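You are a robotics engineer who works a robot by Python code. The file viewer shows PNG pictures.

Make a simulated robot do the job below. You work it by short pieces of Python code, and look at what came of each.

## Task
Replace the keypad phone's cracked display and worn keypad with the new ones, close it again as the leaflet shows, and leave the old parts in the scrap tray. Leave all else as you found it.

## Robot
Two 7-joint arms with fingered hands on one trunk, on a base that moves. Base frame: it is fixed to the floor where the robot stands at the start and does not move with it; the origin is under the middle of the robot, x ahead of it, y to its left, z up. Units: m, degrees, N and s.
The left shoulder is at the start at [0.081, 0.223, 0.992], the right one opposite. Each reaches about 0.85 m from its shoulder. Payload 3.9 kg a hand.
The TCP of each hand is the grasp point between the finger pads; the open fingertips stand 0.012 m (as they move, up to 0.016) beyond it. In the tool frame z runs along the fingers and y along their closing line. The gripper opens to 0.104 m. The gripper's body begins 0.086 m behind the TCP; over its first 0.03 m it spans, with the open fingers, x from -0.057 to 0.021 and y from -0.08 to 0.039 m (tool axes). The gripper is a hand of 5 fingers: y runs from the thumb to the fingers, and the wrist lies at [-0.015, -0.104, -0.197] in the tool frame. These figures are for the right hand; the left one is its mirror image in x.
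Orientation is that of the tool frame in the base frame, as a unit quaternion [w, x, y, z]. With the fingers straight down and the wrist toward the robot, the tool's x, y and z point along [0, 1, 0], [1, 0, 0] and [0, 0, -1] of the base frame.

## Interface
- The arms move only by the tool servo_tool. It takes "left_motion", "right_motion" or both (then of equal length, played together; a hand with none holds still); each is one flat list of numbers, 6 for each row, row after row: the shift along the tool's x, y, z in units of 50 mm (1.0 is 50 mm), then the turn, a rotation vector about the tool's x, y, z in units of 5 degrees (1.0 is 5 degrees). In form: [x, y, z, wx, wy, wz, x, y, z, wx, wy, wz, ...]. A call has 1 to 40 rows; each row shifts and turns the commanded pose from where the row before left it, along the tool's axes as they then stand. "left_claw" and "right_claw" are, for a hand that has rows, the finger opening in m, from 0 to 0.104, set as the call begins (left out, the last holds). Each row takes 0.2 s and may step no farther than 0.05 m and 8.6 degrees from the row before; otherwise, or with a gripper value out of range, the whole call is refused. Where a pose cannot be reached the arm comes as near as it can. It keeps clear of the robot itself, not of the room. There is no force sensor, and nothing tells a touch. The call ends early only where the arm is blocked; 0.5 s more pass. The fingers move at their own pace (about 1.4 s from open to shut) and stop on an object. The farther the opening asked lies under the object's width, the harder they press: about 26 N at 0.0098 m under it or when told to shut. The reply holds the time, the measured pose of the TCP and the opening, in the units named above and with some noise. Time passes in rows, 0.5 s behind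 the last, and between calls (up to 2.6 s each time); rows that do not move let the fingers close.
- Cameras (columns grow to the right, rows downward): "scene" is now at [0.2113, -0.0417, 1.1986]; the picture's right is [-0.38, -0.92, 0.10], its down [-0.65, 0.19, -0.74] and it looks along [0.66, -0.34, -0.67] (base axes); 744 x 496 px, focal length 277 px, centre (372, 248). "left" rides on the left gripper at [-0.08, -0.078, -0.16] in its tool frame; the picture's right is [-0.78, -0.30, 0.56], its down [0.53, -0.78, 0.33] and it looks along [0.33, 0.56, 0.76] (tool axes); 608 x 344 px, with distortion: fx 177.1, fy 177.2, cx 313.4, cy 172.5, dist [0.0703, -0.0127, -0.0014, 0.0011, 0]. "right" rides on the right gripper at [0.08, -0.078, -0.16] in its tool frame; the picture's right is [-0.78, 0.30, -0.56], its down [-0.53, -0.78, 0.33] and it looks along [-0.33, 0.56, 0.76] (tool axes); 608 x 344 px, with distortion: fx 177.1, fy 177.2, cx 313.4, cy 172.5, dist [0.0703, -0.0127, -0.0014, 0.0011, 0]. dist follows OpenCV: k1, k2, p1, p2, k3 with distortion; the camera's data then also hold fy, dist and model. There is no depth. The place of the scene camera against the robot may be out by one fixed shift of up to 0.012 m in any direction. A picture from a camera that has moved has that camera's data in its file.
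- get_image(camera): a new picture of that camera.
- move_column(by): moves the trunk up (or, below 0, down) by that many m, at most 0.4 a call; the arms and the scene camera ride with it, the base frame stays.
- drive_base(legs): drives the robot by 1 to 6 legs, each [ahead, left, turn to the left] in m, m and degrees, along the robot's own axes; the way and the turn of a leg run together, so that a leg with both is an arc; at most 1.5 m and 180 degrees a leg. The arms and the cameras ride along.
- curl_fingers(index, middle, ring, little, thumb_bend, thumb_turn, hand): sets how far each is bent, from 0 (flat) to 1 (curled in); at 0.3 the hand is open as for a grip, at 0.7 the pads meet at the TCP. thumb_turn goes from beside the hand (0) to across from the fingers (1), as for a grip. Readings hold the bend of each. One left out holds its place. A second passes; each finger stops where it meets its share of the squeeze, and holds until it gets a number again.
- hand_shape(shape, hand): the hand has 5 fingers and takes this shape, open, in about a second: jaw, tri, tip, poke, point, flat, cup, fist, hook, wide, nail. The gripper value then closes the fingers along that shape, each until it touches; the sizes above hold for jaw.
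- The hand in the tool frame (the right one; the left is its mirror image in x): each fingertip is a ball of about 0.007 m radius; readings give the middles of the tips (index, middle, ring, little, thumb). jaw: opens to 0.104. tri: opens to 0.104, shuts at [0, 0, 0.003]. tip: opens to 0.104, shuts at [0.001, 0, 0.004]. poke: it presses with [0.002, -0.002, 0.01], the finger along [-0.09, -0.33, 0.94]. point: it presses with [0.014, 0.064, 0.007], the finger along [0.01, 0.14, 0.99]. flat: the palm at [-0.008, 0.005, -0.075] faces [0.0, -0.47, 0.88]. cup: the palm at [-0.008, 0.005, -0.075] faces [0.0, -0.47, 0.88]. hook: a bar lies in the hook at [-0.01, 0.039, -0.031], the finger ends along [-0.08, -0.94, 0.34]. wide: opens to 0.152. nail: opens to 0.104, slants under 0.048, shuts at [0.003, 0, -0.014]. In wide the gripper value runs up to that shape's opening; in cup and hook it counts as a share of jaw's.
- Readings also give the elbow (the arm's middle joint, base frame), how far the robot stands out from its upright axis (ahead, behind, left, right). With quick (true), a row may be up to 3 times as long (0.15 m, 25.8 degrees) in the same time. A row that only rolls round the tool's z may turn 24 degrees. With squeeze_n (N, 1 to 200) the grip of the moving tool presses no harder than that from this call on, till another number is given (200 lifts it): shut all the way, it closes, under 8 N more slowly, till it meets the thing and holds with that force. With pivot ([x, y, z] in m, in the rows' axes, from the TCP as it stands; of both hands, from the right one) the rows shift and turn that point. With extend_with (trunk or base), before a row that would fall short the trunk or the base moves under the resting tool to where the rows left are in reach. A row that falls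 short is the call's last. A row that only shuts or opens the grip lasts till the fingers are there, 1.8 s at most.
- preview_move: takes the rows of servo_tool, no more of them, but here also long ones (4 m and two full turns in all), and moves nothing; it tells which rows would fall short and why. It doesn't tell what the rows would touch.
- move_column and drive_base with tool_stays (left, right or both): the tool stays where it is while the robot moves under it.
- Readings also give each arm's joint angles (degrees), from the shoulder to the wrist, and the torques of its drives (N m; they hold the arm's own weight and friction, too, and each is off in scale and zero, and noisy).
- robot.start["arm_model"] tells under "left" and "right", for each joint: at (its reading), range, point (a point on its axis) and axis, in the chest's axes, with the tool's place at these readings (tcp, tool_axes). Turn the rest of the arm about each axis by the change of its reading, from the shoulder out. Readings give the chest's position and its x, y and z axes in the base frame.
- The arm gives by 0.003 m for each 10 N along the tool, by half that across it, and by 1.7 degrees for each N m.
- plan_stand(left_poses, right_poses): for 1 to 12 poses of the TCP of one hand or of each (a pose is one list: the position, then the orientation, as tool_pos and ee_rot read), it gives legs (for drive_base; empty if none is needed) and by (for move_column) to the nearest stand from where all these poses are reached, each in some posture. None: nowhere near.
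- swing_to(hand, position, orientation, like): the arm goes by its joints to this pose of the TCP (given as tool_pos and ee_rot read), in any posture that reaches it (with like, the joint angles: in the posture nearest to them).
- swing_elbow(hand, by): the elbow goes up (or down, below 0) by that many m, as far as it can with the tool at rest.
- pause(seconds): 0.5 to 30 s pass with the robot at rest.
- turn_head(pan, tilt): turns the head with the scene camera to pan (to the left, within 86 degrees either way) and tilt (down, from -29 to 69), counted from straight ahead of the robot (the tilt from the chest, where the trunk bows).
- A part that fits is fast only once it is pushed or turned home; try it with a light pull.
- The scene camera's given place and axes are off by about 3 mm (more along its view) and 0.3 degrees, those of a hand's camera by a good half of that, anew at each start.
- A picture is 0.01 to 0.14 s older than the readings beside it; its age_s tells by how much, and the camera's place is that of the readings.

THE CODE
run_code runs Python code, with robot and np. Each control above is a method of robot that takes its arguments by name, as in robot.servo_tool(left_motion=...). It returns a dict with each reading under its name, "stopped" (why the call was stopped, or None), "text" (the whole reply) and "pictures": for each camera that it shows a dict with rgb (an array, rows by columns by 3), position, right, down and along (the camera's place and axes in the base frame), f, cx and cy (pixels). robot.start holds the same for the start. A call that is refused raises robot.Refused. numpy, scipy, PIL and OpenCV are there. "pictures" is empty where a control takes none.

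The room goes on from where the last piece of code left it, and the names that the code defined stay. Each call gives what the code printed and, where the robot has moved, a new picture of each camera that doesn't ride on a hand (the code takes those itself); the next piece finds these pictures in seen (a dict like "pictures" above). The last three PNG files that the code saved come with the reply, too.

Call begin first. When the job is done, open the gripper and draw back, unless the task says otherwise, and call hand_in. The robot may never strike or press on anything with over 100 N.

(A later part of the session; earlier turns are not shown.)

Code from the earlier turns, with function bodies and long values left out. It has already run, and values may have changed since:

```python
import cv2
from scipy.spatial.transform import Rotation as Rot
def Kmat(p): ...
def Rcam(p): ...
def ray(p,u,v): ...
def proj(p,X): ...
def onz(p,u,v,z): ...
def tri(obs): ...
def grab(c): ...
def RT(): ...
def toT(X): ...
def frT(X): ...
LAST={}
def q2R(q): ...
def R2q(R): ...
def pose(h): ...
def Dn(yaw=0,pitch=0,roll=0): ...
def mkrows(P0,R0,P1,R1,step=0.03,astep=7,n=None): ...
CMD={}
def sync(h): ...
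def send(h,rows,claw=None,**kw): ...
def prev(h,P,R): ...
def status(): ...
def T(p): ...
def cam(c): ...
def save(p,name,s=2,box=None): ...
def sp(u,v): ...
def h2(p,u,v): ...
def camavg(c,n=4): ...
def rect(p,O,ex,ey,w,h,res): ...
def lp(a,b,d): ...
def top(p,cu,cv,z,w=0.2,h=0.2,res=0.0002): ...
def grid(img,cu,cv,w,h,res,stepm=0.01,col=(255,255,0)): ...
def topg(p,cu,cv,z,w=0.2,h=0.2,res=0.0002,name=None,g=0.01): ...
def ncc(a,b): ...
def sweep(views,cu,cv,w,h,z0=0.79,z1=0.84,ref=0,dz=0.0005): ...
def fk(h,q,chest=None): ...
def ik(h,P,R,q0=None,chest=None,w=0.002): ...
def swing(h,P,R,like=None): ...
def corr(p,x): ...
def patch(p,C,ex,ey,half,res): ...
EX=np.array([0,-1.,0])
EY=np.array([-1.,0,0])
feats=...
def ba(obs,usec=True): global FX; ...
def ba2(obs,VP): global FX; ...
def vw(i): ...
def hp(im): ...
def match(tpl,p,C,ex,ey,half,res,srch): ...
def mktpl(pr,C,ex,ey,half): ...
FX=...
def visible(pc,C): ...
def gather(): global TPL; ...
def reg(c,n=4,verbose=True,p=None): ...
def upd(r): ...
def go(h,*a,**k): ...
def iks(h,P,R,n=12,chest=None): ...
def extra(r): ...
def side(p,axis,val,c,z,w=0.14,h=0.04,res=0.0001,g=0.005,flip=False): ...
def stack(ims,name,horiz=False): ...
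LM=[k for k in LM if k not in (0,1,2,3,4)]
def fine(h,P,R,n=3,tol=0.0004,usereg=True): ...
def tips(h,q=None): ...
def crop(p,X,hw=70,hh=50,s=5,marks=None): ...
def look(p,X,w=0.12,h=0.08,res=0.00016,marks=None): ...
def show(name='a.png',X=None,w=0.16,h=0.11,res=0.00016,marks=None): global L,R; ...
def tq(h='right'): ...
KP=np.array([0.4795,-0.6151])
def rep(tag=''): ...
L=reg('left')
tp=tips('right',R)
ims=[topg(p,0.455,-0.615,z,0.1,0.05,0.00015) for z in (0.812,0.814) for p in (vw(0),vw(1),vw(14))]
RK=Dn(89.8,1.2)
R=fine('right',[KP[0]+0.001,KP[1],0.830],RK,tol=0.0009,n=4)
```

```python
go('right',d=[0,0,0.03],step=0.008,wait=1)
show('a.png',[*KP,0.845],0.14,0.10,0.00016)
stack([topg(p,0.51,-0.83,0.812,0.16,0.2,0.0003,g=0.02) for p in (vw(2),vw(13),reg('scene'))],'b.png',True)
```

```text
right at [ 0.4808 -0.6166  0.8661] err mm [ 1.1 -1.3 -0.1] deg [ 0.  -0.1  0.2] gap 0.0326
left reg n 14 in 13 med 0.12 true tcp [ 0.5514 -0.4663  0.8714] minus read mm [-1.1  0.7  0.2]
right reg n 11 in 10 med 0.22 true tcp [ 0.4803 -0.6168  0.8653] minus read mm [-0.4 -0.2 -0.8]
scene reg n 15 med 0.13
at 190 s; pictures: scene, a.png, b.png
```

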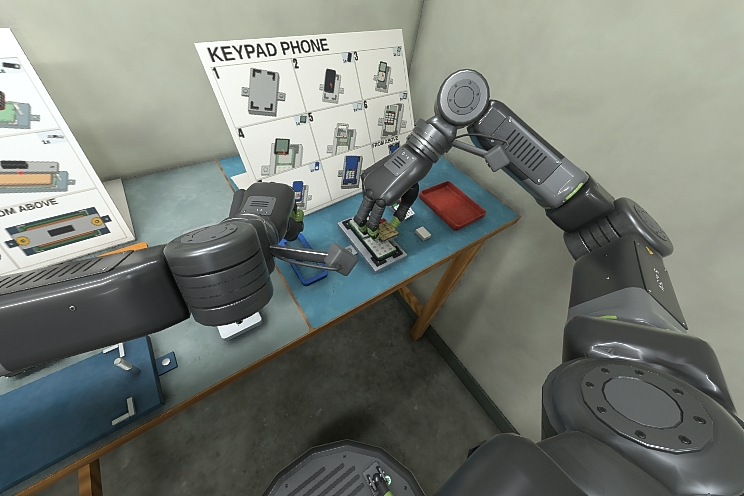

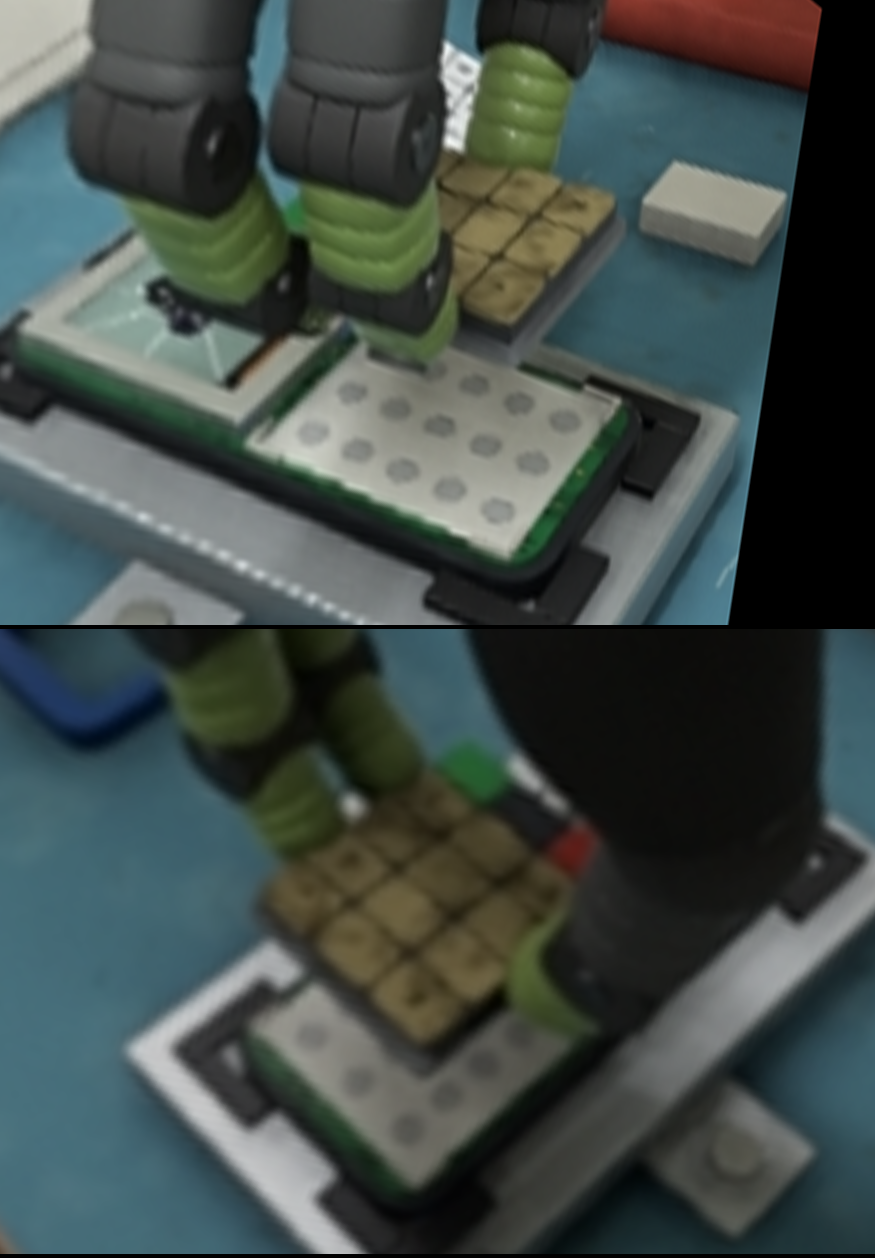

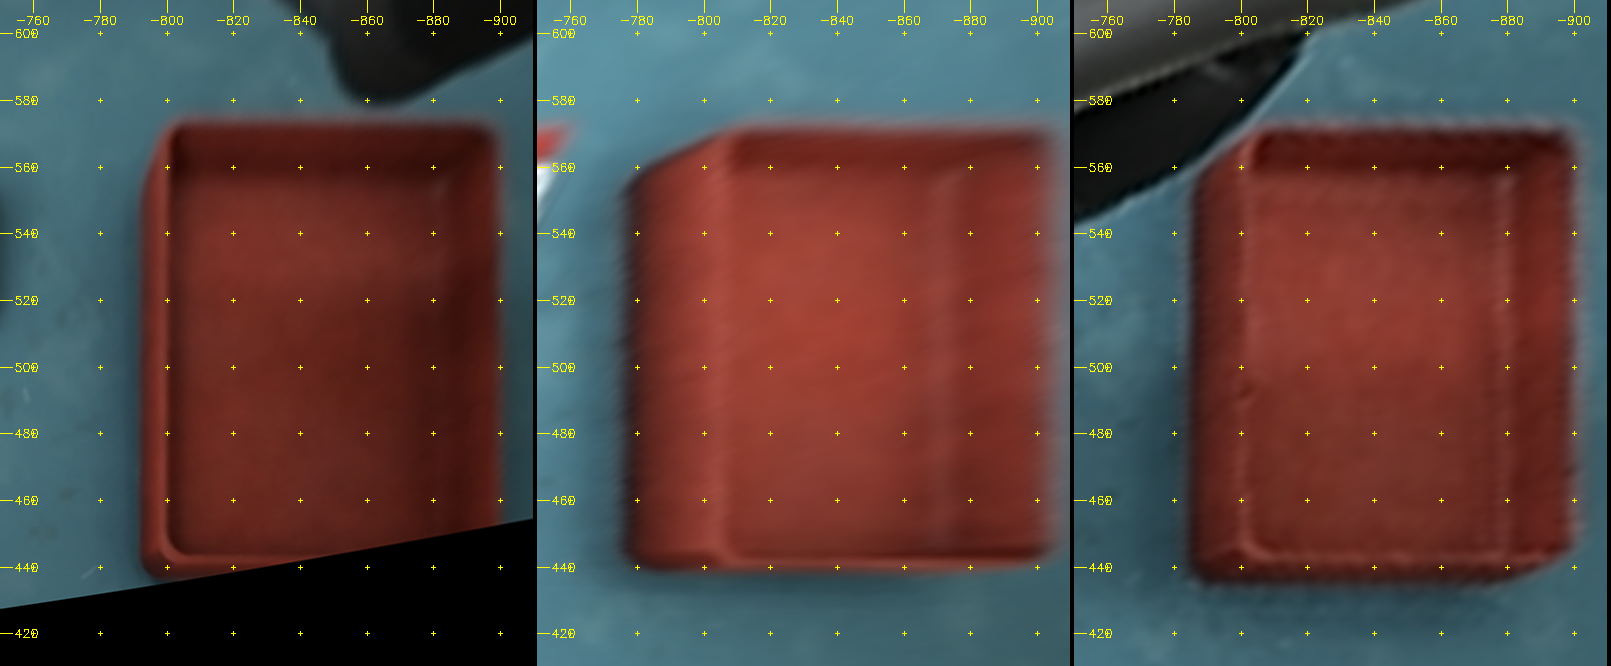

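```python
go('right',[0.50,-0.70,0.875],Dn(50,1))
go('right',[0.527,-0.843,0.86],Dn(3,1),wait=1)
status()
go('right',[0.527,-0.843,0.825],step=0.008,wait=1)
R=reg('right');S=reg('scene')
stack([look(p,[0.52,-0.843,0.815],0.18,0.13,0.00022) for p in (R,S)],'a.png',True)
```

```text
right at [ 0.5011 -0.6996  0.8753] err mm [1.1 0.4 0.3] deg [-0.   0.1  0.2] gap 0.0322
right at [ 0.5276 -0.8412  0.8595] err mm [ 0.6  1.8 -0.5] deg [0.2 0.1 0.1] gap 0.0322
robot x, y, heading [0.1687, -0.2668, 21.1]
stands out [0.532, 0.434, 0.308, 0.613]
trunk travel left (down, up) [-0.144, 0.247]
left_joint angles [97.9, 8.4, -87.6, 111.9, -153.9, 75.8, -101.3]
right_joint angles [54.6, 98.3, -40.5, 99.6, 95.6, -52.9, 0.9]
left [ 0.5525 -0.4669  0.8713] elbow [ 0.4602 -0.0608  0.9907]
right [ 0.5276 -0.8412  0.8595] elbow [ 0.117  -0.86    1.0506]
right at [ 0.5269 -0.8433  0.8247] err mm [-0.1 -0.3 -0.3] deg [0.2 0.1 0.1] gap 0.0322
right reg n 10 in 9 med 0.17 true tcp [ 0.5258 -0.8429  0.8252] minus read mm [-1.   0.4  0.5]
scene reg n 22 med 0.12
at 195 s; pictures: scene, a.png
```

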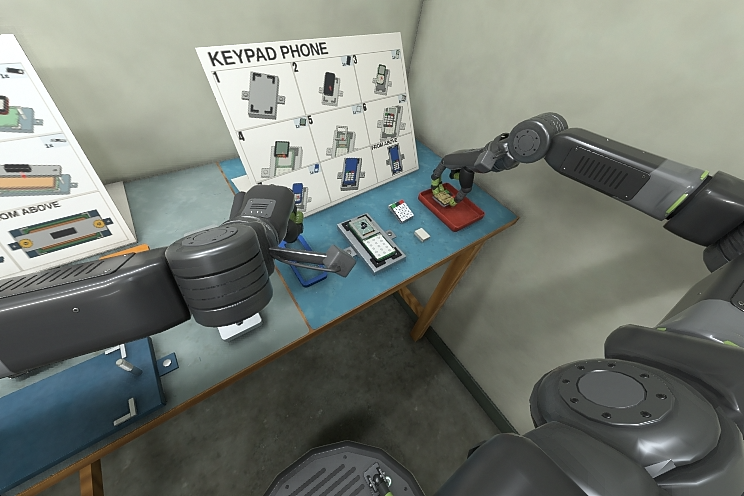

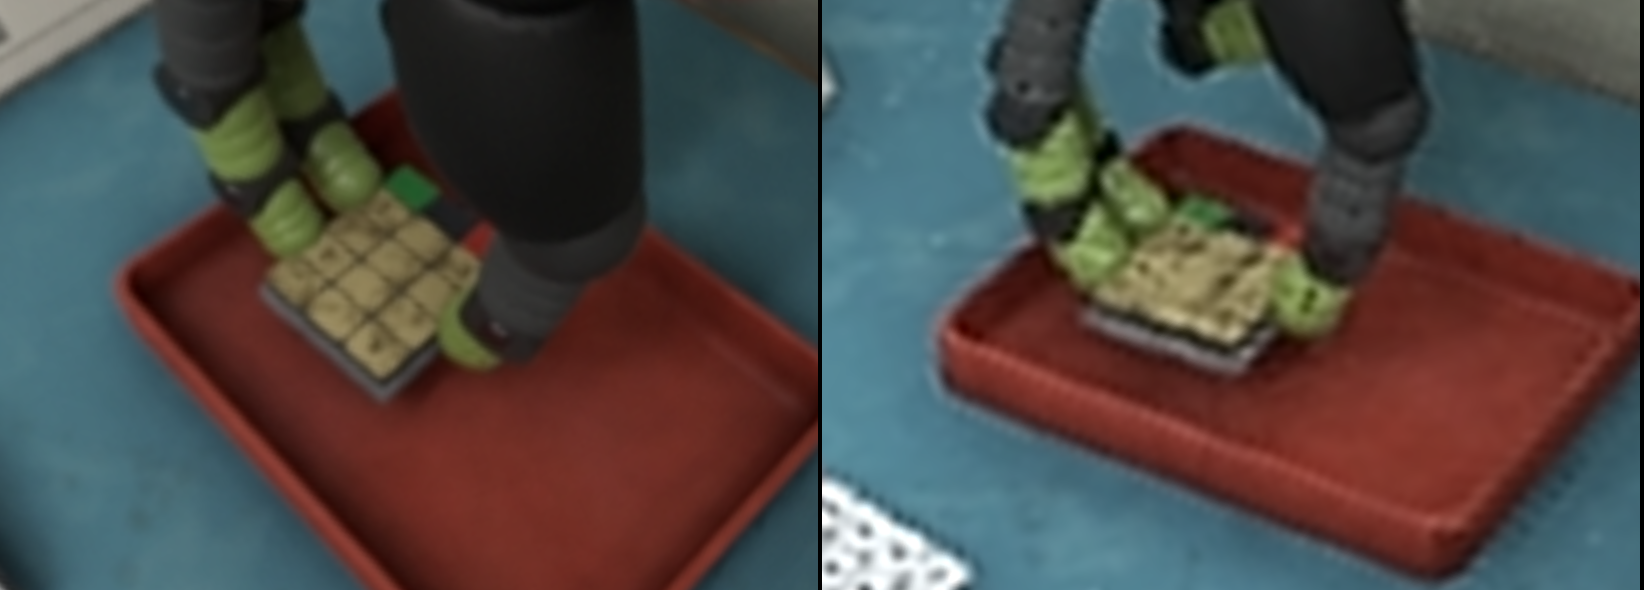

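```python
def descend(h,zmin,dz=0.0015,thr=0.0016,verbose=True):
    while CMD[h][0][2]-dz>=zmin-1e-6:
        go(h,d=[0,0,-dz],verbose=False)
        e=pose(h)[0][2]-CMD[h][0][2]
        if verbose: print('cmd %.4f read %.4f'%(CMD[h][0][2],pose(h)[0][2]),tq(h),LAST[h+'_finger_gap'])
        if e>thr: return True
    return False
go('right',d=[-0.001,0,-0.006],step=0.004)
descend('right',0.812)
go('right',d=[0,0,0.002])
go('right',claw=0.044,wait=3)
go('right',d=[0,0,0.05],step=0.01)
R=reg('right')
stack([look(R,[0.52,-0.843,0.805],0.18,0.13,0.00022)],'a.png',True)
FR=np.array([0.5313,-0.6152])
go('right',[0.52,-0.70,0.875],Dn(50,1))
go('right',[*FR,0.86],RK,claw=0.056,wait=2)
show('b.png',[*FR,0.83],0.12,0.08,0.00013)
```

```text
right at [ 0.5269 -0.843   0.8186] err mm [ 0.9  0.  -0.4] deg [0.2 0.1 0.1] gap 0.0315
cmd 0.8175 read 0.8177 [ 5.6  10.01  9.53 -0.96 -0.02  0.76 -0.05] 0.0315
cmd 0.8160 read 0.8174 [ 4.83  9.37  9.05 -1.26  0.02  0.65 -0.06] 0.0315
cmd 0.8145 read 0.8168 [ 3.63  9.15  7.49 -0.95 -0.29  0.29 -0.04] 0.0315
right at [ 0.5268 -0.8429  0.8163] err mm [ 0.8  0.1 -0.2] deg [-0.2 -0.1  0.1] gap 0.0315
right at [ 0.5269 -0.8424  0.8163] err mm [ 0.9  0.6 -0.2] deg [-0.   0.   0.1] gap 0.041
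right at [ 0.5269 -0.8415  0.8656] err mm [ 0.9  1.5 -0.9] deg [-0.1 -0.1  0. ] gap 0.043
right reg n 11 in 11 med 0.1 true tcp [ 0.5267 -0.8415  0.8653] minus read mm [-0.2 -0.  -0.3]
right at [ 0.5205 -0.6976  0.8734] err mm [ 0.5  2.4 -1.6] deg [-0.2 -0.1  0.1] gap 0.043
right at [ 0.5301 -0.6147  0.8573] err mm [-1.2  0.5 -2.7] deg [ 0.1  0.1 -0.2] gap 0.0547
left reg n 17 in 17 med 0.11 true tcp [ 0.5519 -0.4668  0.8707] minus read mm [-1.2  0.8  0.3]
right reg n 13 in 12 med 0.15 true tcp [ 0.5301 -0.6145  0.8571] minus read mm [-0.1  0.1 -0.2]
at 205 s; pictures: scene, a.png, b.png
```

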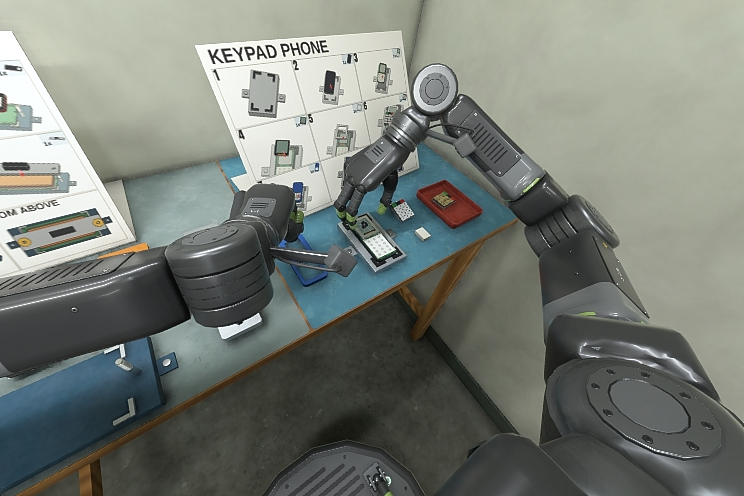

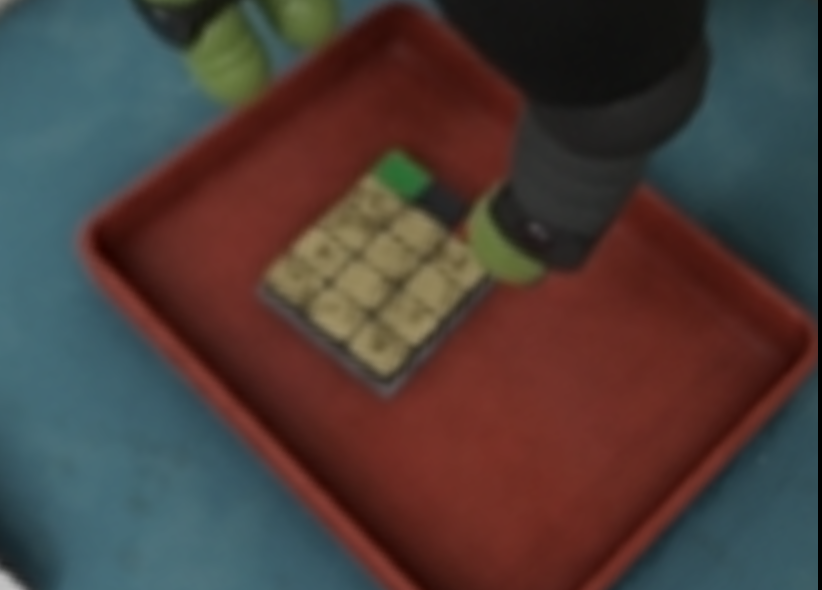

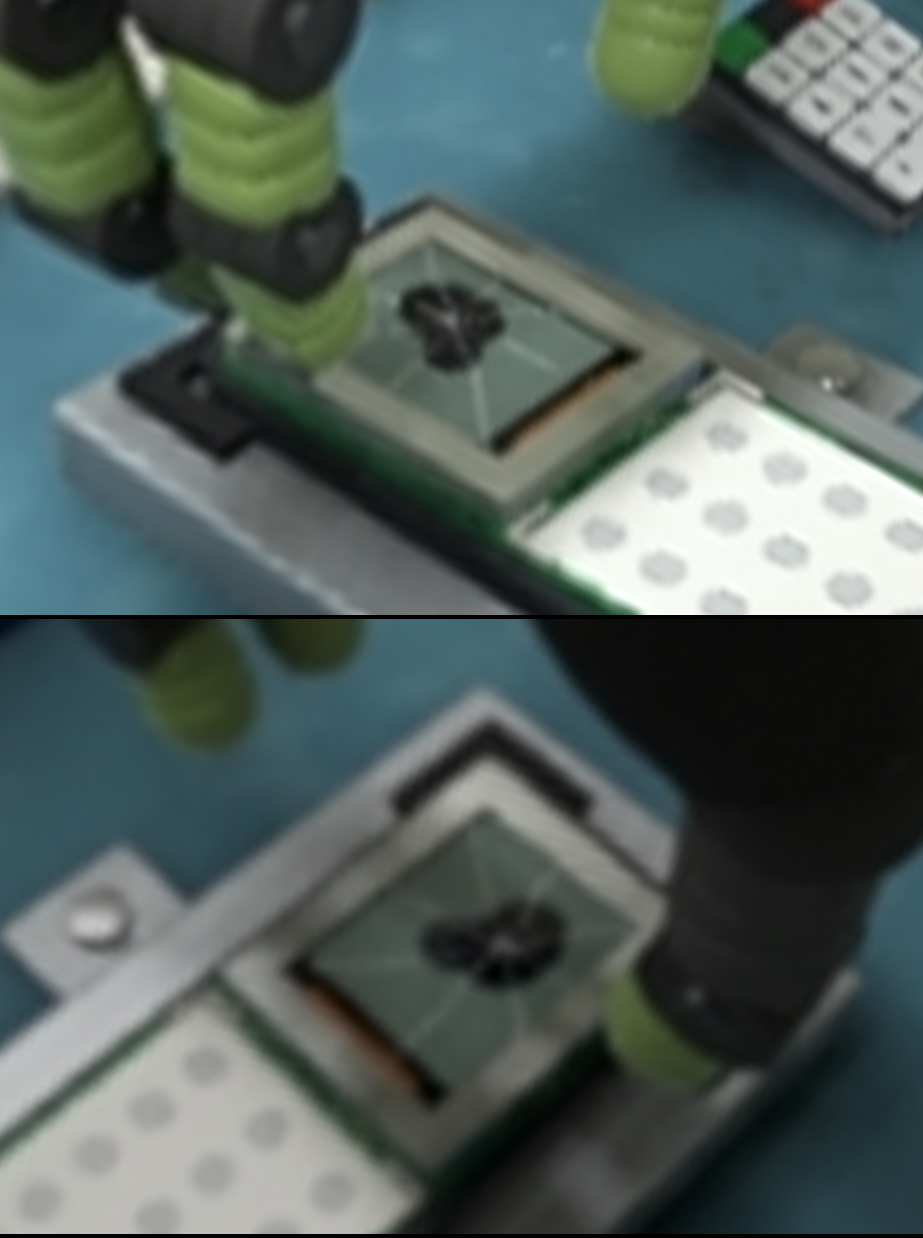

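```python
sweep.zr=0.821
print([(float(a),float(b)) for a,b in sweep([L,R],0.485,-0.615,0.03,0.03,0.817,0.825,dz=0.0002)])
DL,DR=L,R
fine('right',[FR[0],FR[1],0.840],RK,tol=0.001,n=2)
go('right',d=[0,0,-0.011],step=0.005,wait=1)
R=fine('right',[FR[0],FR[1],0.829],RK,tol=0.0009,n=5)
go('right',claw=0.0,squeeze_n=8,wait=8)
print(LAST['right_fingertips'],tq())
show('a.png',[*FR,0.825],0.12,0.08,0.00013)
for i in range(3):
    go('right',d=[0,0,0.002],wait=1); print(tq())
show('b.png',[*FR,0.825],0.12,0.08,0.00013)
```

```text
[(0.8206, 0.95)]
right true [ 0.5308 -0.6154  0.8387] err mm [-0.5 -0.2 -1.3] [ 0.04  0.02 -0.11]
right at [ 0.532  -0.6167  0.8274] err mm [ 0.4 -0.3 -1.3] deg [ 0.  -0.1 -0. ] gap 0.0547
right true [ 0.5331 -0.6165  0.829 ] err mm [ 1.8 -1.3 -0. ] [-0.19 -0.13 -0.01]
right at [ 0.5327 -0.6158  0.8305] err mm [0.6 0.5 0.3] deg [-0.1  0.1 -0.2] gap 0.0344
[[0.0089, 0.0251, 0.0037], [-0.0091, 0.0263, 0.0038], [-0.0254, -0.0049, -0.0655], [-0.0367, -0.0058, -0.0706], [-0.0001, -0.024, 0.0024]] [11.97  5.56  8.1   1.22  0.02 -0.02 -0.05]
left reg n 16 in 15 med 0.11 true tcp [ 0.5521 -0.4665  0.8706] minus read mm [-1.1  0.8  0.3]
right reg n 14 in 13 med 0.19 true tcp [ 0.5343 -0.6158  0.8312] minus read mm [ 1.5 -0.   0.7]
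right at [ 0.5326 -0.616   0.831 ] err mm [ 0.5  0.3 -1.2] deg [-0.1  0.1 -0.2] gap 0.0342
[12.9   6.34  9.43  1.57  0.29 -0.09  0.02]
right at [ 0.5322 -0.6156  0.8347] err mm [0.1 0.7 0.5] deg [-0.1  0.1 -0.2] gap 0.0306
[11.24  5.35  7.79  1.04 -0.05  0.07 -0.06]
right at [ 0.5324 -0.6155  0.835 ] err mm [ 0.2  0.8 -1.2] deg [-0.4  0.1 -0.3] gap 0.0293
[11.98  5.71  8.76  1.58  0.21  0.26 -0.06]
left reg n 16 in 15 med 0.12 true tcp [ 0.5522 -0.4666  0.8703] minus read mm [-1.1  0.7  0.2]
right reg n 13 in 13 med 0.25 true tcp [ 0.5324 -0.6153  0.8348] minus read mm [-0.   0.2 -0.2]
at 216 s; pictures: scene, a.png, b.png
```

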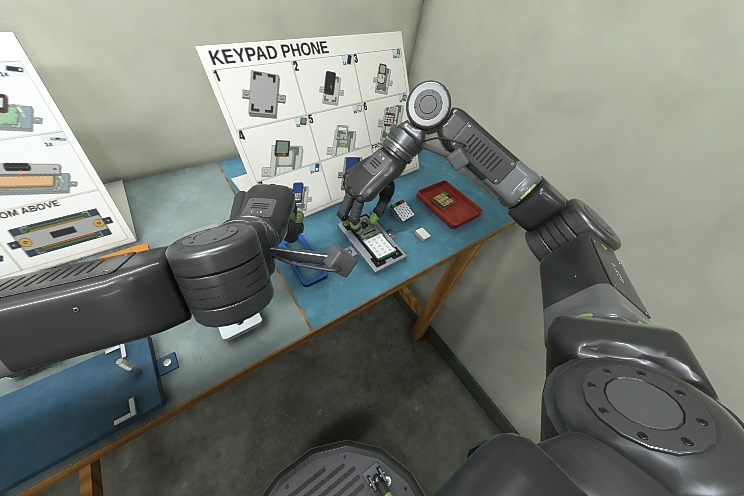

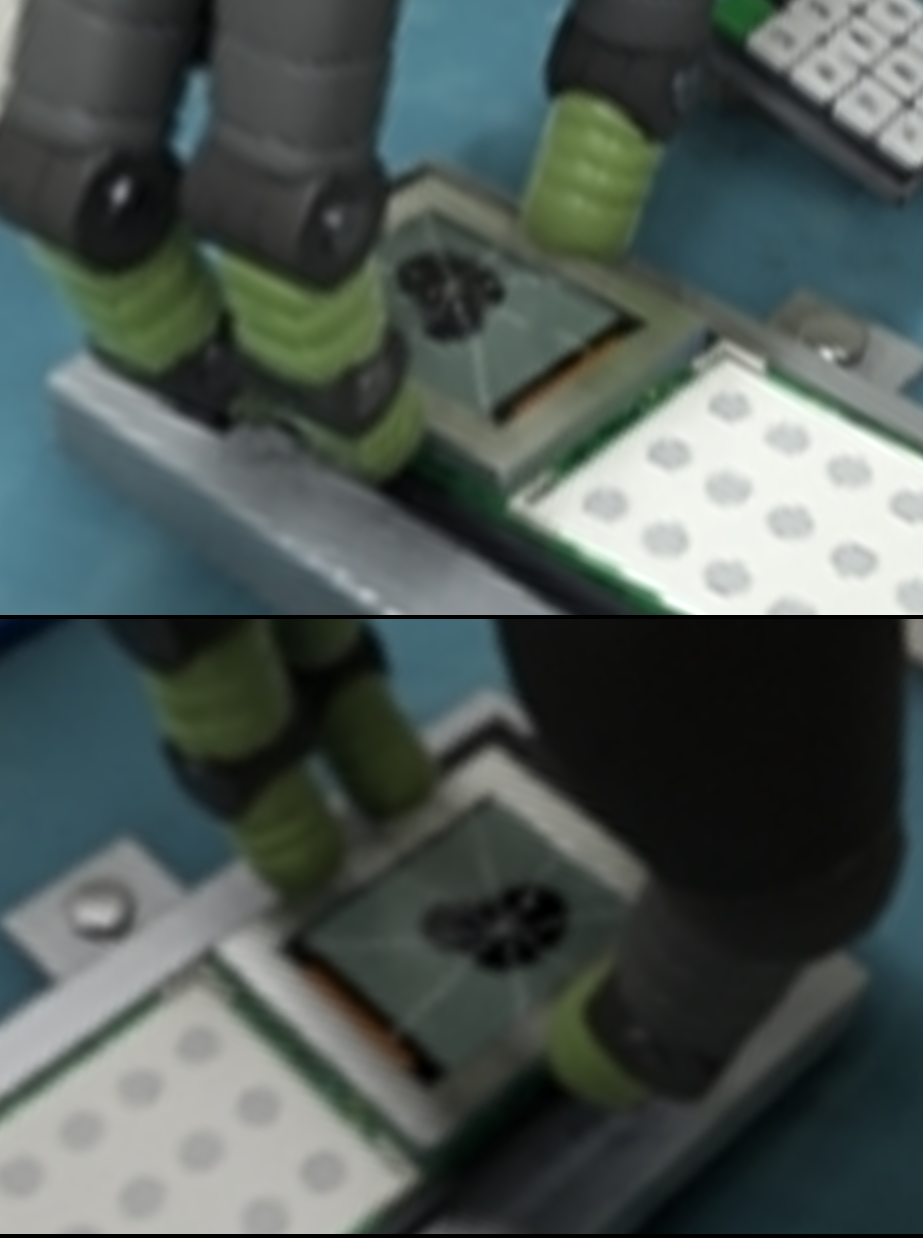

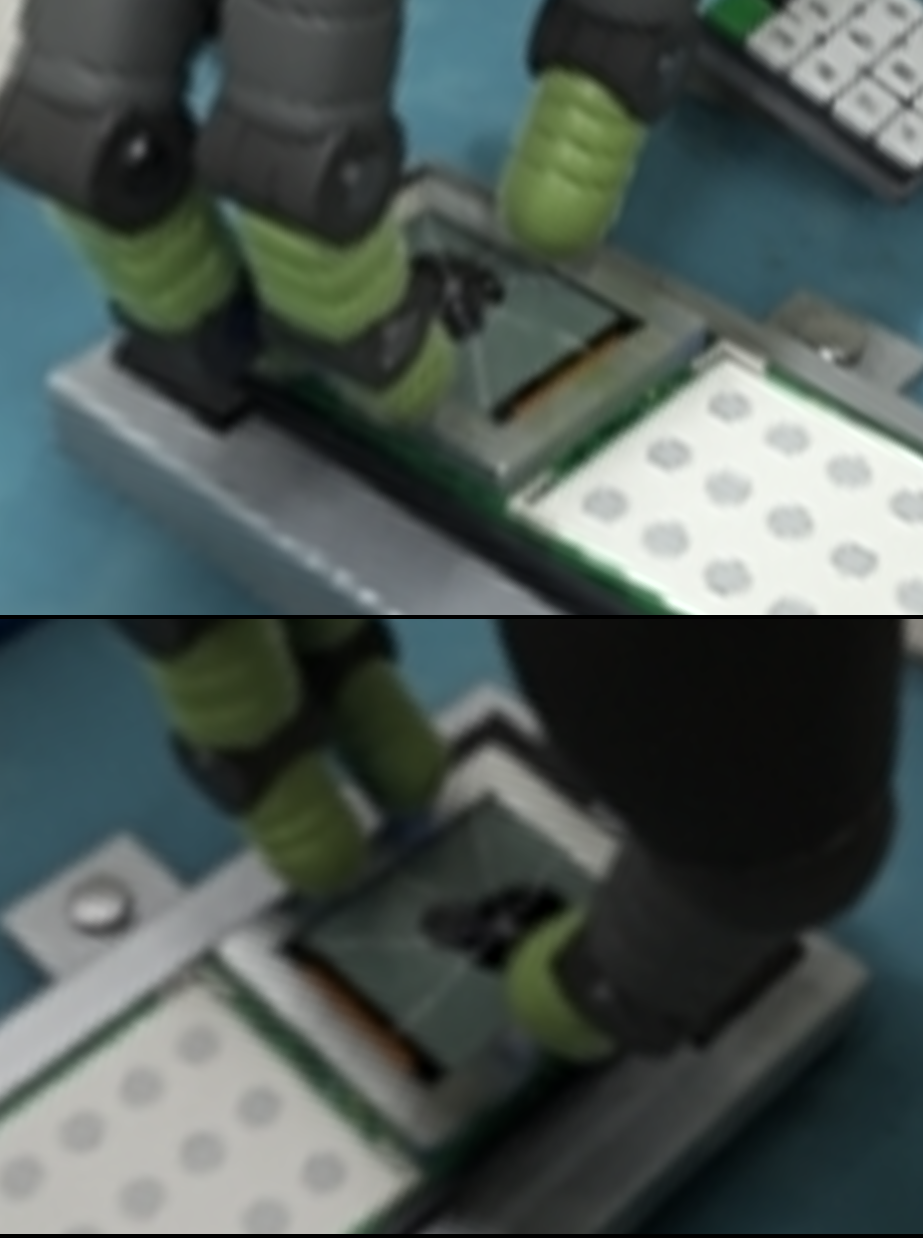

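```python
go('right',claw=0.056,wait=3)
go('right',d=[0,0,0.04],step=0.01)
for k,(u,v) in enumerate([(0.488,-0.609),(0.488,-0.621),(0.470,-0.609),(0.470,-0.621)]):
    C=np.array([u,v,0.8206]); feats.append((C,EX,EY,0.011,None)); FX=np.vstack([FX,C]); TPL.append(mktpl(DL,C,EX,EY,0.011)); LM.append(len(feats)-1)
upd(robot.hand_shape(shape='nail',hand='right'))
go('right',[0.50,-0.63,0.90],Dn(40),claw=0.05,wait=3)
def prof(p,q,w=0.09,h=0.05,res=0.00008):
    P,Rr=q['tcp']; O=P+Rr@np.array([0.001,w/2,-0.012-h/2-0.005])
    im=np.ascontiguousarray(rect(p,O,-Rr[:,1],Rr[:,2],w,h,res))
    for y in np.arange(-0.04,0.0401,0.005):
        for z in np.arange(-0.04,0.0101,0.005):
            x=int(round((w/2-y)/res)); yy=int(round((z+0.017+h/2)/res)); cv2.drawMarker(im,(x,yy),(255,255,0),cv2.MARKER_CROSS,5,1)
            if abs(y-0.04)<1e-6: cv2.putText(im,'%.0f'%(z*1000),(2,yy+4),0,0.4,(255,255,0),1)
        cv2.putText(im,'%.0f'%(y*1000),(x-8,12),0,0.4,(255,255,0),1)
    return im
ims=[]
for g in [0.05,0.04,0.03]:
    go('right',claw=g,wait=3); L=reg('left');R=reg('right'); print(LAST['right_fingertips'][0],LAST['right_fingertips'][4]); ims.append(prof(L,R))
print((L['position']-R['tcp'][0])@R['tcp'][1])
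stack(ims,'a.png')
```

```text
right at [ 0.5331 -0.6168  0.8358] err mm [ 0.9 -0.5 -0.4] deg [-0.4  0.1 -0.2] gap 0.056
right at [ 0.5331 -0.616   0.8745] err mm [ 1.   0.2 -1.7] deg [-0.4  0.1 -0.2] gap 0.056
right at [ 0.4991 -0.6298  0.8997] err mm [-0.9  0.2 -0.3] deg [-0.3 -0.1 -0. ] gap 0.0502
right at [ 0.4991 -0.6304  0.8991] err mm [-0.9 -0.4 -0.9] deg [-0.3 -0.1 -0. ] gap 0.0502
left reg n 21 in 20 med 0.11 true tcp [ 0.5521 -0.4667  0.8706] minus read mm [-1.2  0.7  0.3]
right reg n 25 in 24 med 0.11 true tcp [ 0.4996 -0.6301  0.8998] minus read mm [0.5 0.2 0.7]
[0.0001, 0.0321, -0.0125] [0.0006, -0.0332, -0.0133]
right at [ 0.4992 -0.6303  0.8991] err mm [-0.8 -0.3 -0.9] deg [-0.3 -0.1 -0. ] gap 0.0406
left reg n 21 in 20 med 0.11 true tcp [ 0.5521 -0.4667  0.8706] minus read mm [-1.2  0.8  0.3]
right reg n 24 in 22 med 0.11 true tcp [ 0.4996 -0.63    0.9   ] minus read mm [0.5 0.3 0.9]
[0.0017, 0.0278, -0.0138] [0.002, -0.0278, -0.0148]
right at [ 0.4991 -0.6304  0.8991] err mm [-0.9 -0.4 -0.9] deg [-0.3 -0.1 -0. ] gap 0.0298
left reg n 21 in 20 med 0.11 true tcp [ 0.5521 -0.4667  0.8706] minus read mm [-1.2  0.8  0.3]
right reg n 25 in 23 med 0.12 true tcp [ 0.4996 -0.6301  0.8999] minus read mm [0.5 0.3 0.8]
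[0.0022, 0.0218, -0.0138] [0.0019, -0.0225, -0.0151]
[ 0.1941  0.0245 -0.0821]
at 226 s; pictures: scene, a.png
```

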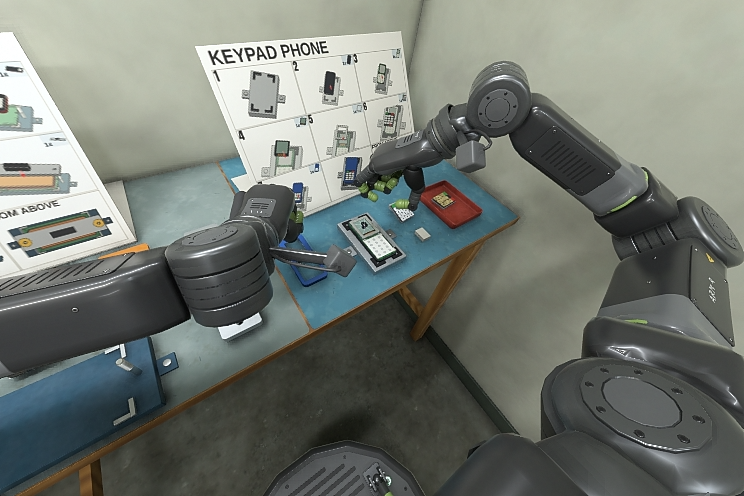

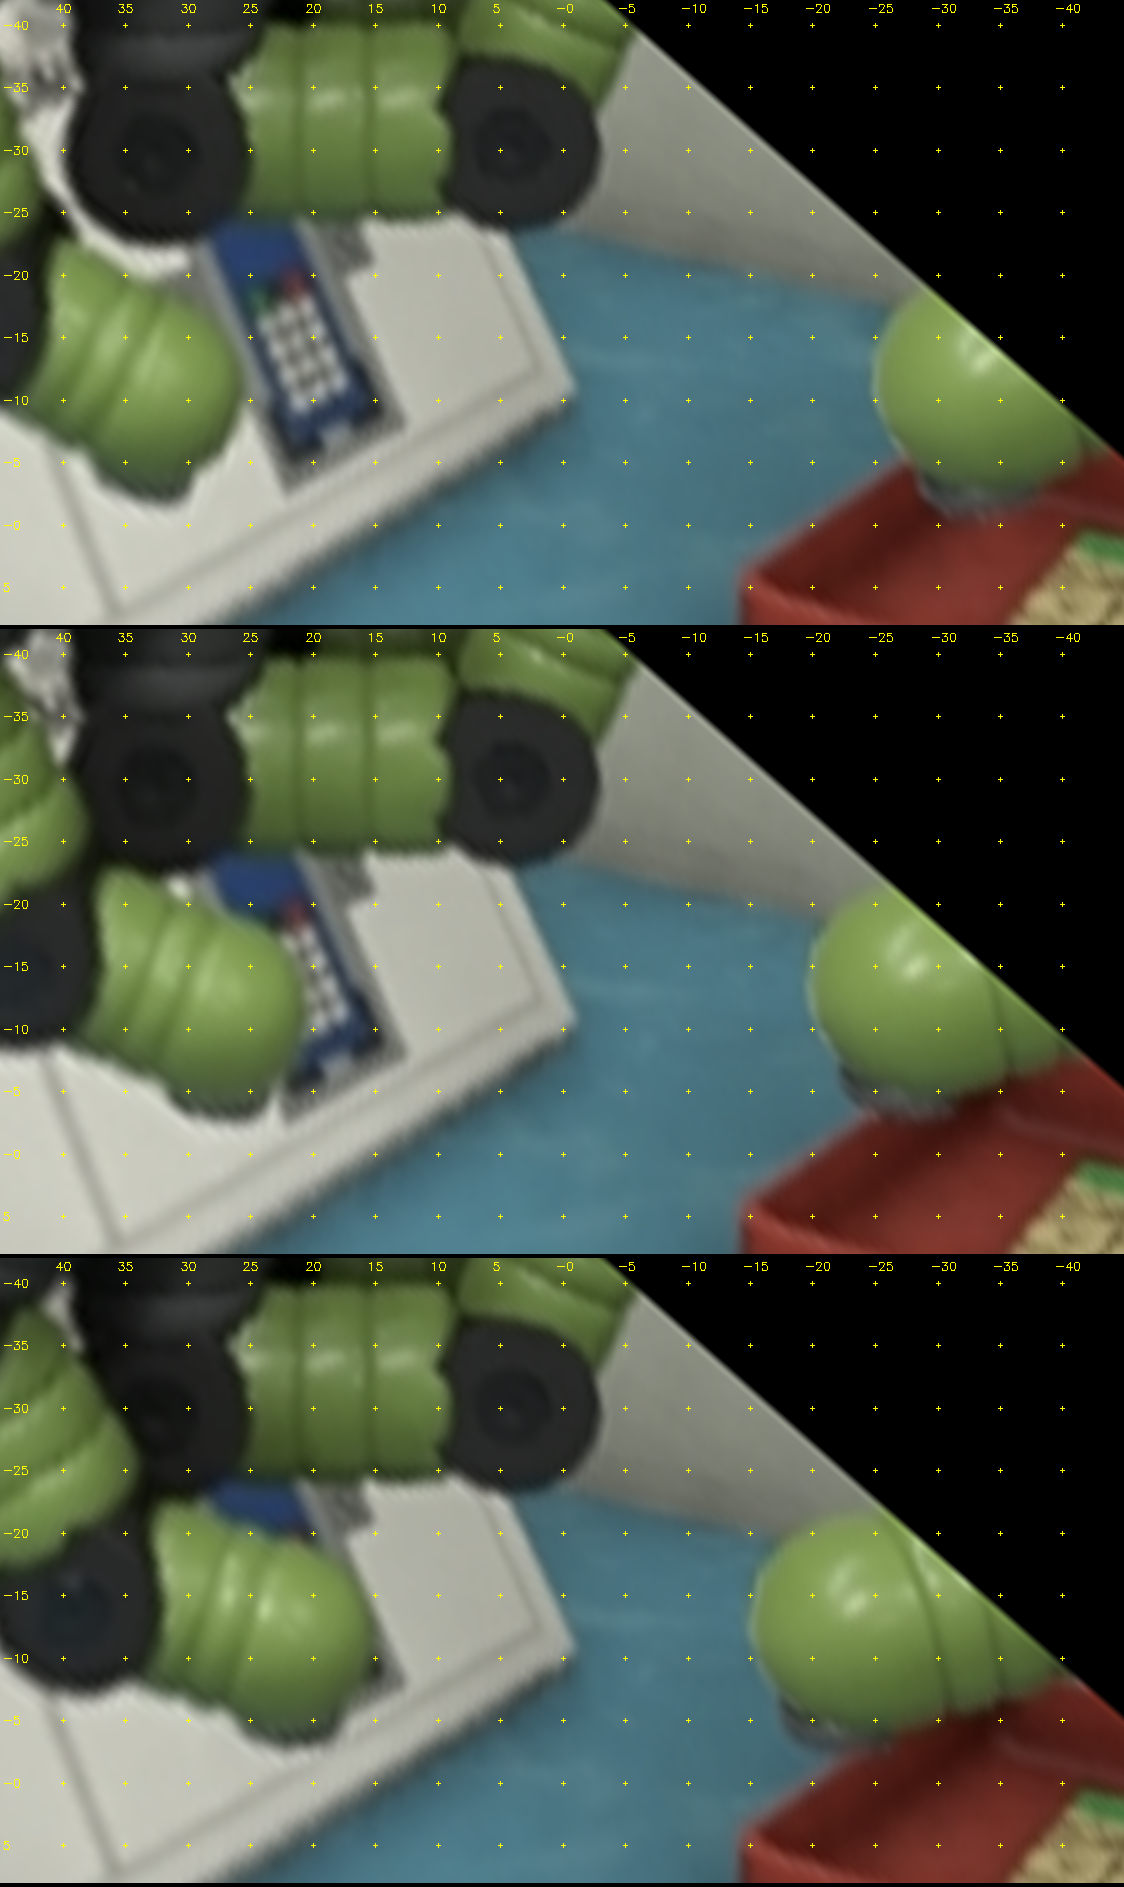

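```python
RN=Dn(89.8,0.5)
go('right',[0.479,-0.6152,0.85],RN,claw=0.026,wait=1)
go('right',[0.479,-0.6152,0.824],step=0.008,wait=1)
R=fine('right',[0.479,-0.6152,0.822],RN,tol=0.001,n=2)
for i in range(12):
    go('right',d=[0,0,-0.001],verbose=False)
    q=reg('right',n=1,verbose=False)
    print('cmd %.4f read %.4f true %.4f'%(CMD['right'][0][2],pose('right')[0][2],q['tcp'][0][2]),tq(),LAST['right_fingertips'][0],LAST['right_fingertips'][4],np.degrees(Rot.from_matrix(q['tcp'][1]@RN.T).as_rotvec()).round(2))
    if pose('right')[0][2]-CMD['right'][0][2]>0.0018: break
show('a.png',[*KP,0.825],0.12,0.08,0.00013)
go('right',d=[0,0,0.02],step=0.005)
```

```text
right at [ 0.479  -0.6152  0.8494] err mm [ 0.  -0.  -0.6] deg [ 0.2 -0.  -0.1] gap 0.0268
right at [ 0.479  -0.6143  0.823 ] err mm [-0.   0.9 -1. ] deg [ 0.1  0.  -0.3] gap 0.0268
right true [ 0.4782 -0.6164  0.822 ] err mm [-0.8 -1.2 -0. ] [ 0.15 -0.36  0.16]
cmd 0.8222 read 0.8202 true 0.8205 [ 9.71  6.69  9.56  0.78  0.82  0.54 -0.02] [0.0023, 0.0211, -0.0139] [0.0016, -0.0211, -0.0152] [ 0.32 -0.45  0.14]
cmd 0.8212 read 0.8188 true 0.8178 [ 9.57  6.57  9.75  0.45  0.95  0.44 -0.03] [0.0023, 0.0211, -0.0139] [0.0016, -0.0211, -0.0152] [ 0.03 -0.37  0.13]
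cmd 0.8202 read 0.8189 true 0.8183 [ 9.55  6.91  9.28  0.89  0.8   0.54 -0.04] [0.0023, 0.0211, -0.0139] [0.0016, -0.0211, -0.0152] [ 0.06 -0.42  0.16]
cmd 0.8192 read 0.8172 true 0.8171 [ 9.32  6.63  9.69  0.74  0.85  0.51 -0.01] [0.0023, 0.0211, -0.0139] [0.0016, -0.0211, -0.0152] [ 0.19 -0.36  0.11]
cmd 0.8182 read 0.8157 true 0.8145 [ 9.61  6.6   9.68  0.85  0.8   0.48 -0.04] [0.0023, 0.0211, -0.0139] [0.0016, -0.0211, -0.0152] [ 0.06 -0.33  0.12]
cmd 0.8172 read 0.8156 true 0.8144 [ 9.51  6.54  9.87  0.61  0.89  0.41 -0.01] [0.0023, 0.0211, -0.0139] [0.0016, -0.0211, -0.0152] [ 0.09 -0.42  0.1 ]
cmd 0.8162 read 0.8153 true 0.8142 [ 9.83  6.74  9.7   0.24  0.8   0.52 -0.04] [0.0023, 0.0211, -0.0139] [0.0016, -0.0211, -0.0152] [ 0.2  -0.43  0.11]
cmd 0.8152 read 0.8135 true 0.8128 [ 8.84  6.8   9.01  0.36  0.57  0.27 -0.05] [0.0023, 0.0211, -0.0139] [0.0016, -0.0211, -0.0152] [ 0.17 -0.36  0.2 ]
cmd 0.8142 read 0.8134 true 0.8126 [8.36 6.49 8.26 1.47 0.56 0.08 0.02] [0.0021, 0.0204, -0.0137] [0.0016, -0.0211, -0.0152] [ 0.16 -0.36  0.2 ]
cmd 0.8132 read 0.8133 true 0.8129 [ 7.71  5.89  6.85  0.92  0.39 -0.32 -0.05] [0.0021, 0.0204, -0.0137] [0.0016, -0.0211, -0.0152] [ 0.2  -0.65  0.09]
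cmd 0.8122 read 0.8154 true 0.8154 [ 7.71  5.64  6.21  0.24 -0.48 -0.03 -0.08] [0.0021, 0.0204, -0.0137] [0.0016, -0.0211, -0.0152] [ 0.33 -0.61  0.17]
left reg n 15 in 14 med 0.12 true tcp [ 0.552  -0.4665  0.8704] minus read mm [-1.1  0.8  0.2]
right reg n 11 in 10 med 0.15 true tcp [ 0.4779 -0.6137  0.8154] minus read mm [-0.1  1.   0. ]
right at [ 0.4767 -0.6164  0.8302] err mm [-0.4 -1.  -2. ] deg [-0.1 -0.  -0.2] gap 0.0268
at 237 s; pictures: scene, a.png
```

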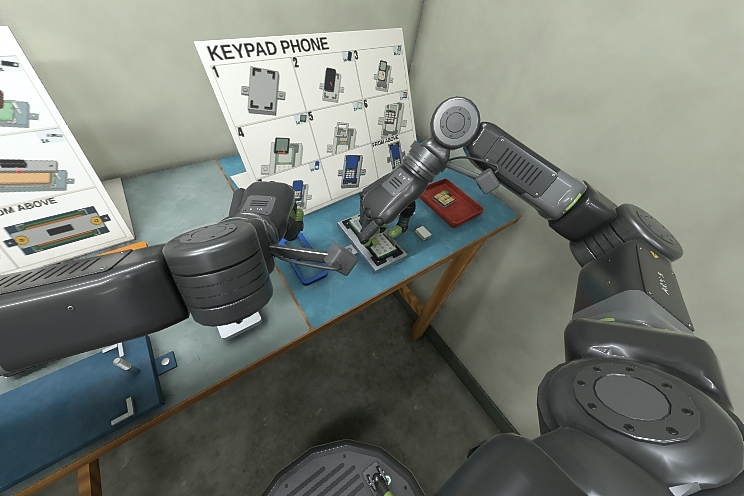

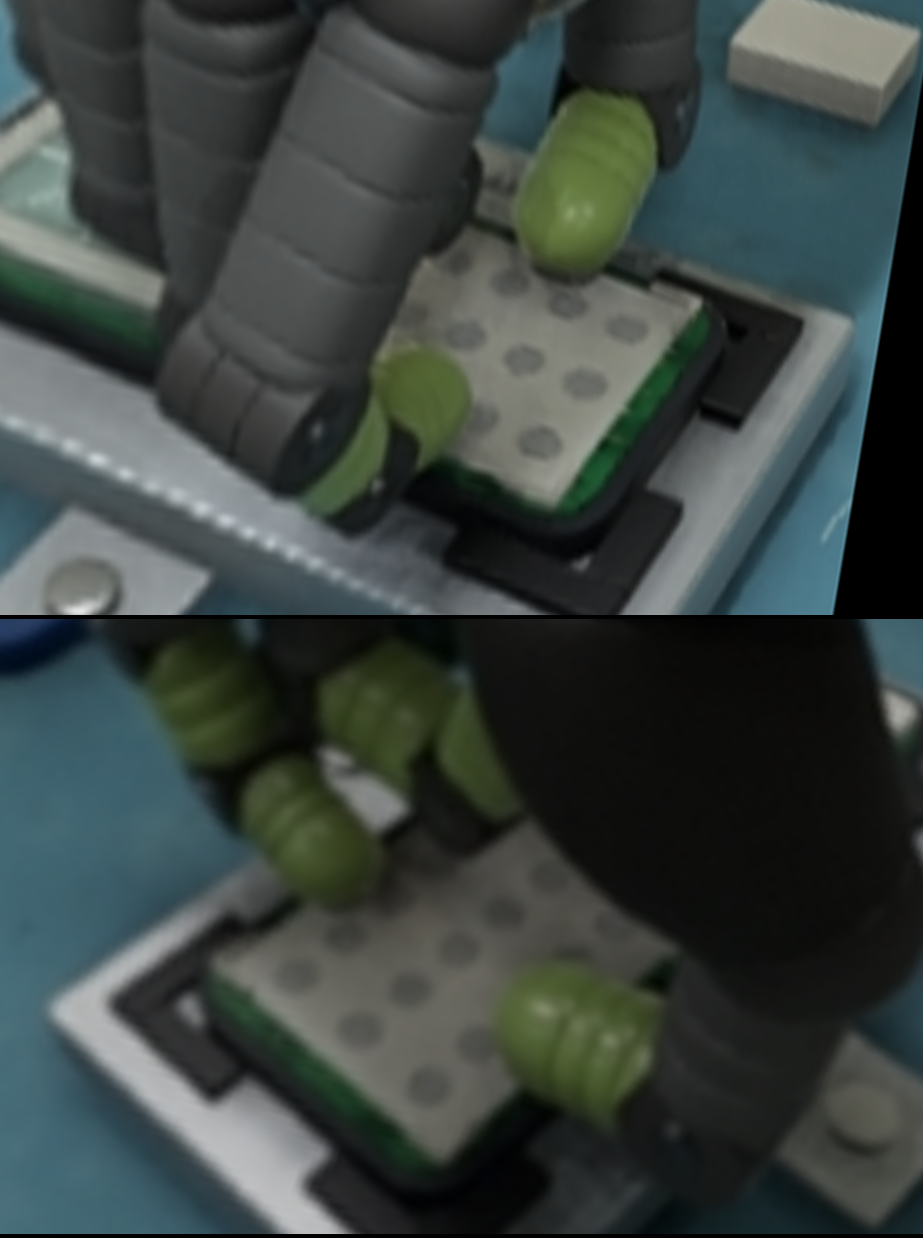

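```python
go('right',[FR[0]+0.003,FR[1],0.835],RN,claw=0.045,wait=2)
fine('right',[FR[0]+0.003,FR[1],0.826],RN,tol=0.0012,n=2)
go('right',d=[0,0,-0.0095],step=0.005,wait=1)
R=fine('right',[FR[0]+0.003,FR[1],0.8158],RN,tol=0.0009,n=6)
show('a.png',[*FR,0.825],0.12,0.08,0.00013)
go('right',claw=0.0,squeeze_n=10,wait=7)
print(LAST['right_fingertips'],tq())
show('b.png',[*FR,0.825],0.12,0.08,0.00013)
```

```text
right at [ 0.5328 -0.6169  0.8333] err mm [-1.5 -1.7 -1.7] deg [-0.1  0.1 -0.4] gap 0.0444
right true [ 0.5355 -0.6148  0.8265] err mm [1.2 0.4 0.5] [0.05 0.07 0.15]
right at [ 0.5344 -0.6147  0.8182] err mm [-0.3  2.2 -1.1] deg [-0.1  0.1  0.1] gap 0.0444
right true [ 0.5351 -0.6151  0.8162] err mm [0.8 0.1 0.4] [-0.1  -0.24  0.09]
left reg n 20 in 20 med 0.1 true tcp [ 0.5506 -0.4675  0.8719] minus read mm [-1.1  0.7  0.3]
right reg n 15 in 13 med 0.16 true tcp [ 0.5351 -0.6151  0.8163] minus read mm [ 1.3 -0.3 -0.7]
right at [ 0.535  -0.6135  0.8163] err mm [ 0.6  1.3 -1.4] deg [-0.3 -0.1 -0. ] gap 0.0337
[[0.0014, 0.0239, -0.0132], [-0.0099, -0.0036, -0.0587], [-0.0255, -0.0049, -0.0645], [-0.037, -0.0053, -0.0708], [0.0007, -0.0258, -0.0157]] [11.65  5.45  8.79  1.9   0.71 -0.14 -0.02]
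left reg n 20 in 19 med 0.11 true tcp [ 0.5505 -0.4673  0.8719] minus read mm [-1.2  0.8  0.3]
right reg n 17 in 14 med 0.15 true tcp [ 0.5355 -0.6133  0.8159] minus read mm [ 0.5  0.2 -0.4]
at 248 s; pictures: scene, a.png, b.png
```

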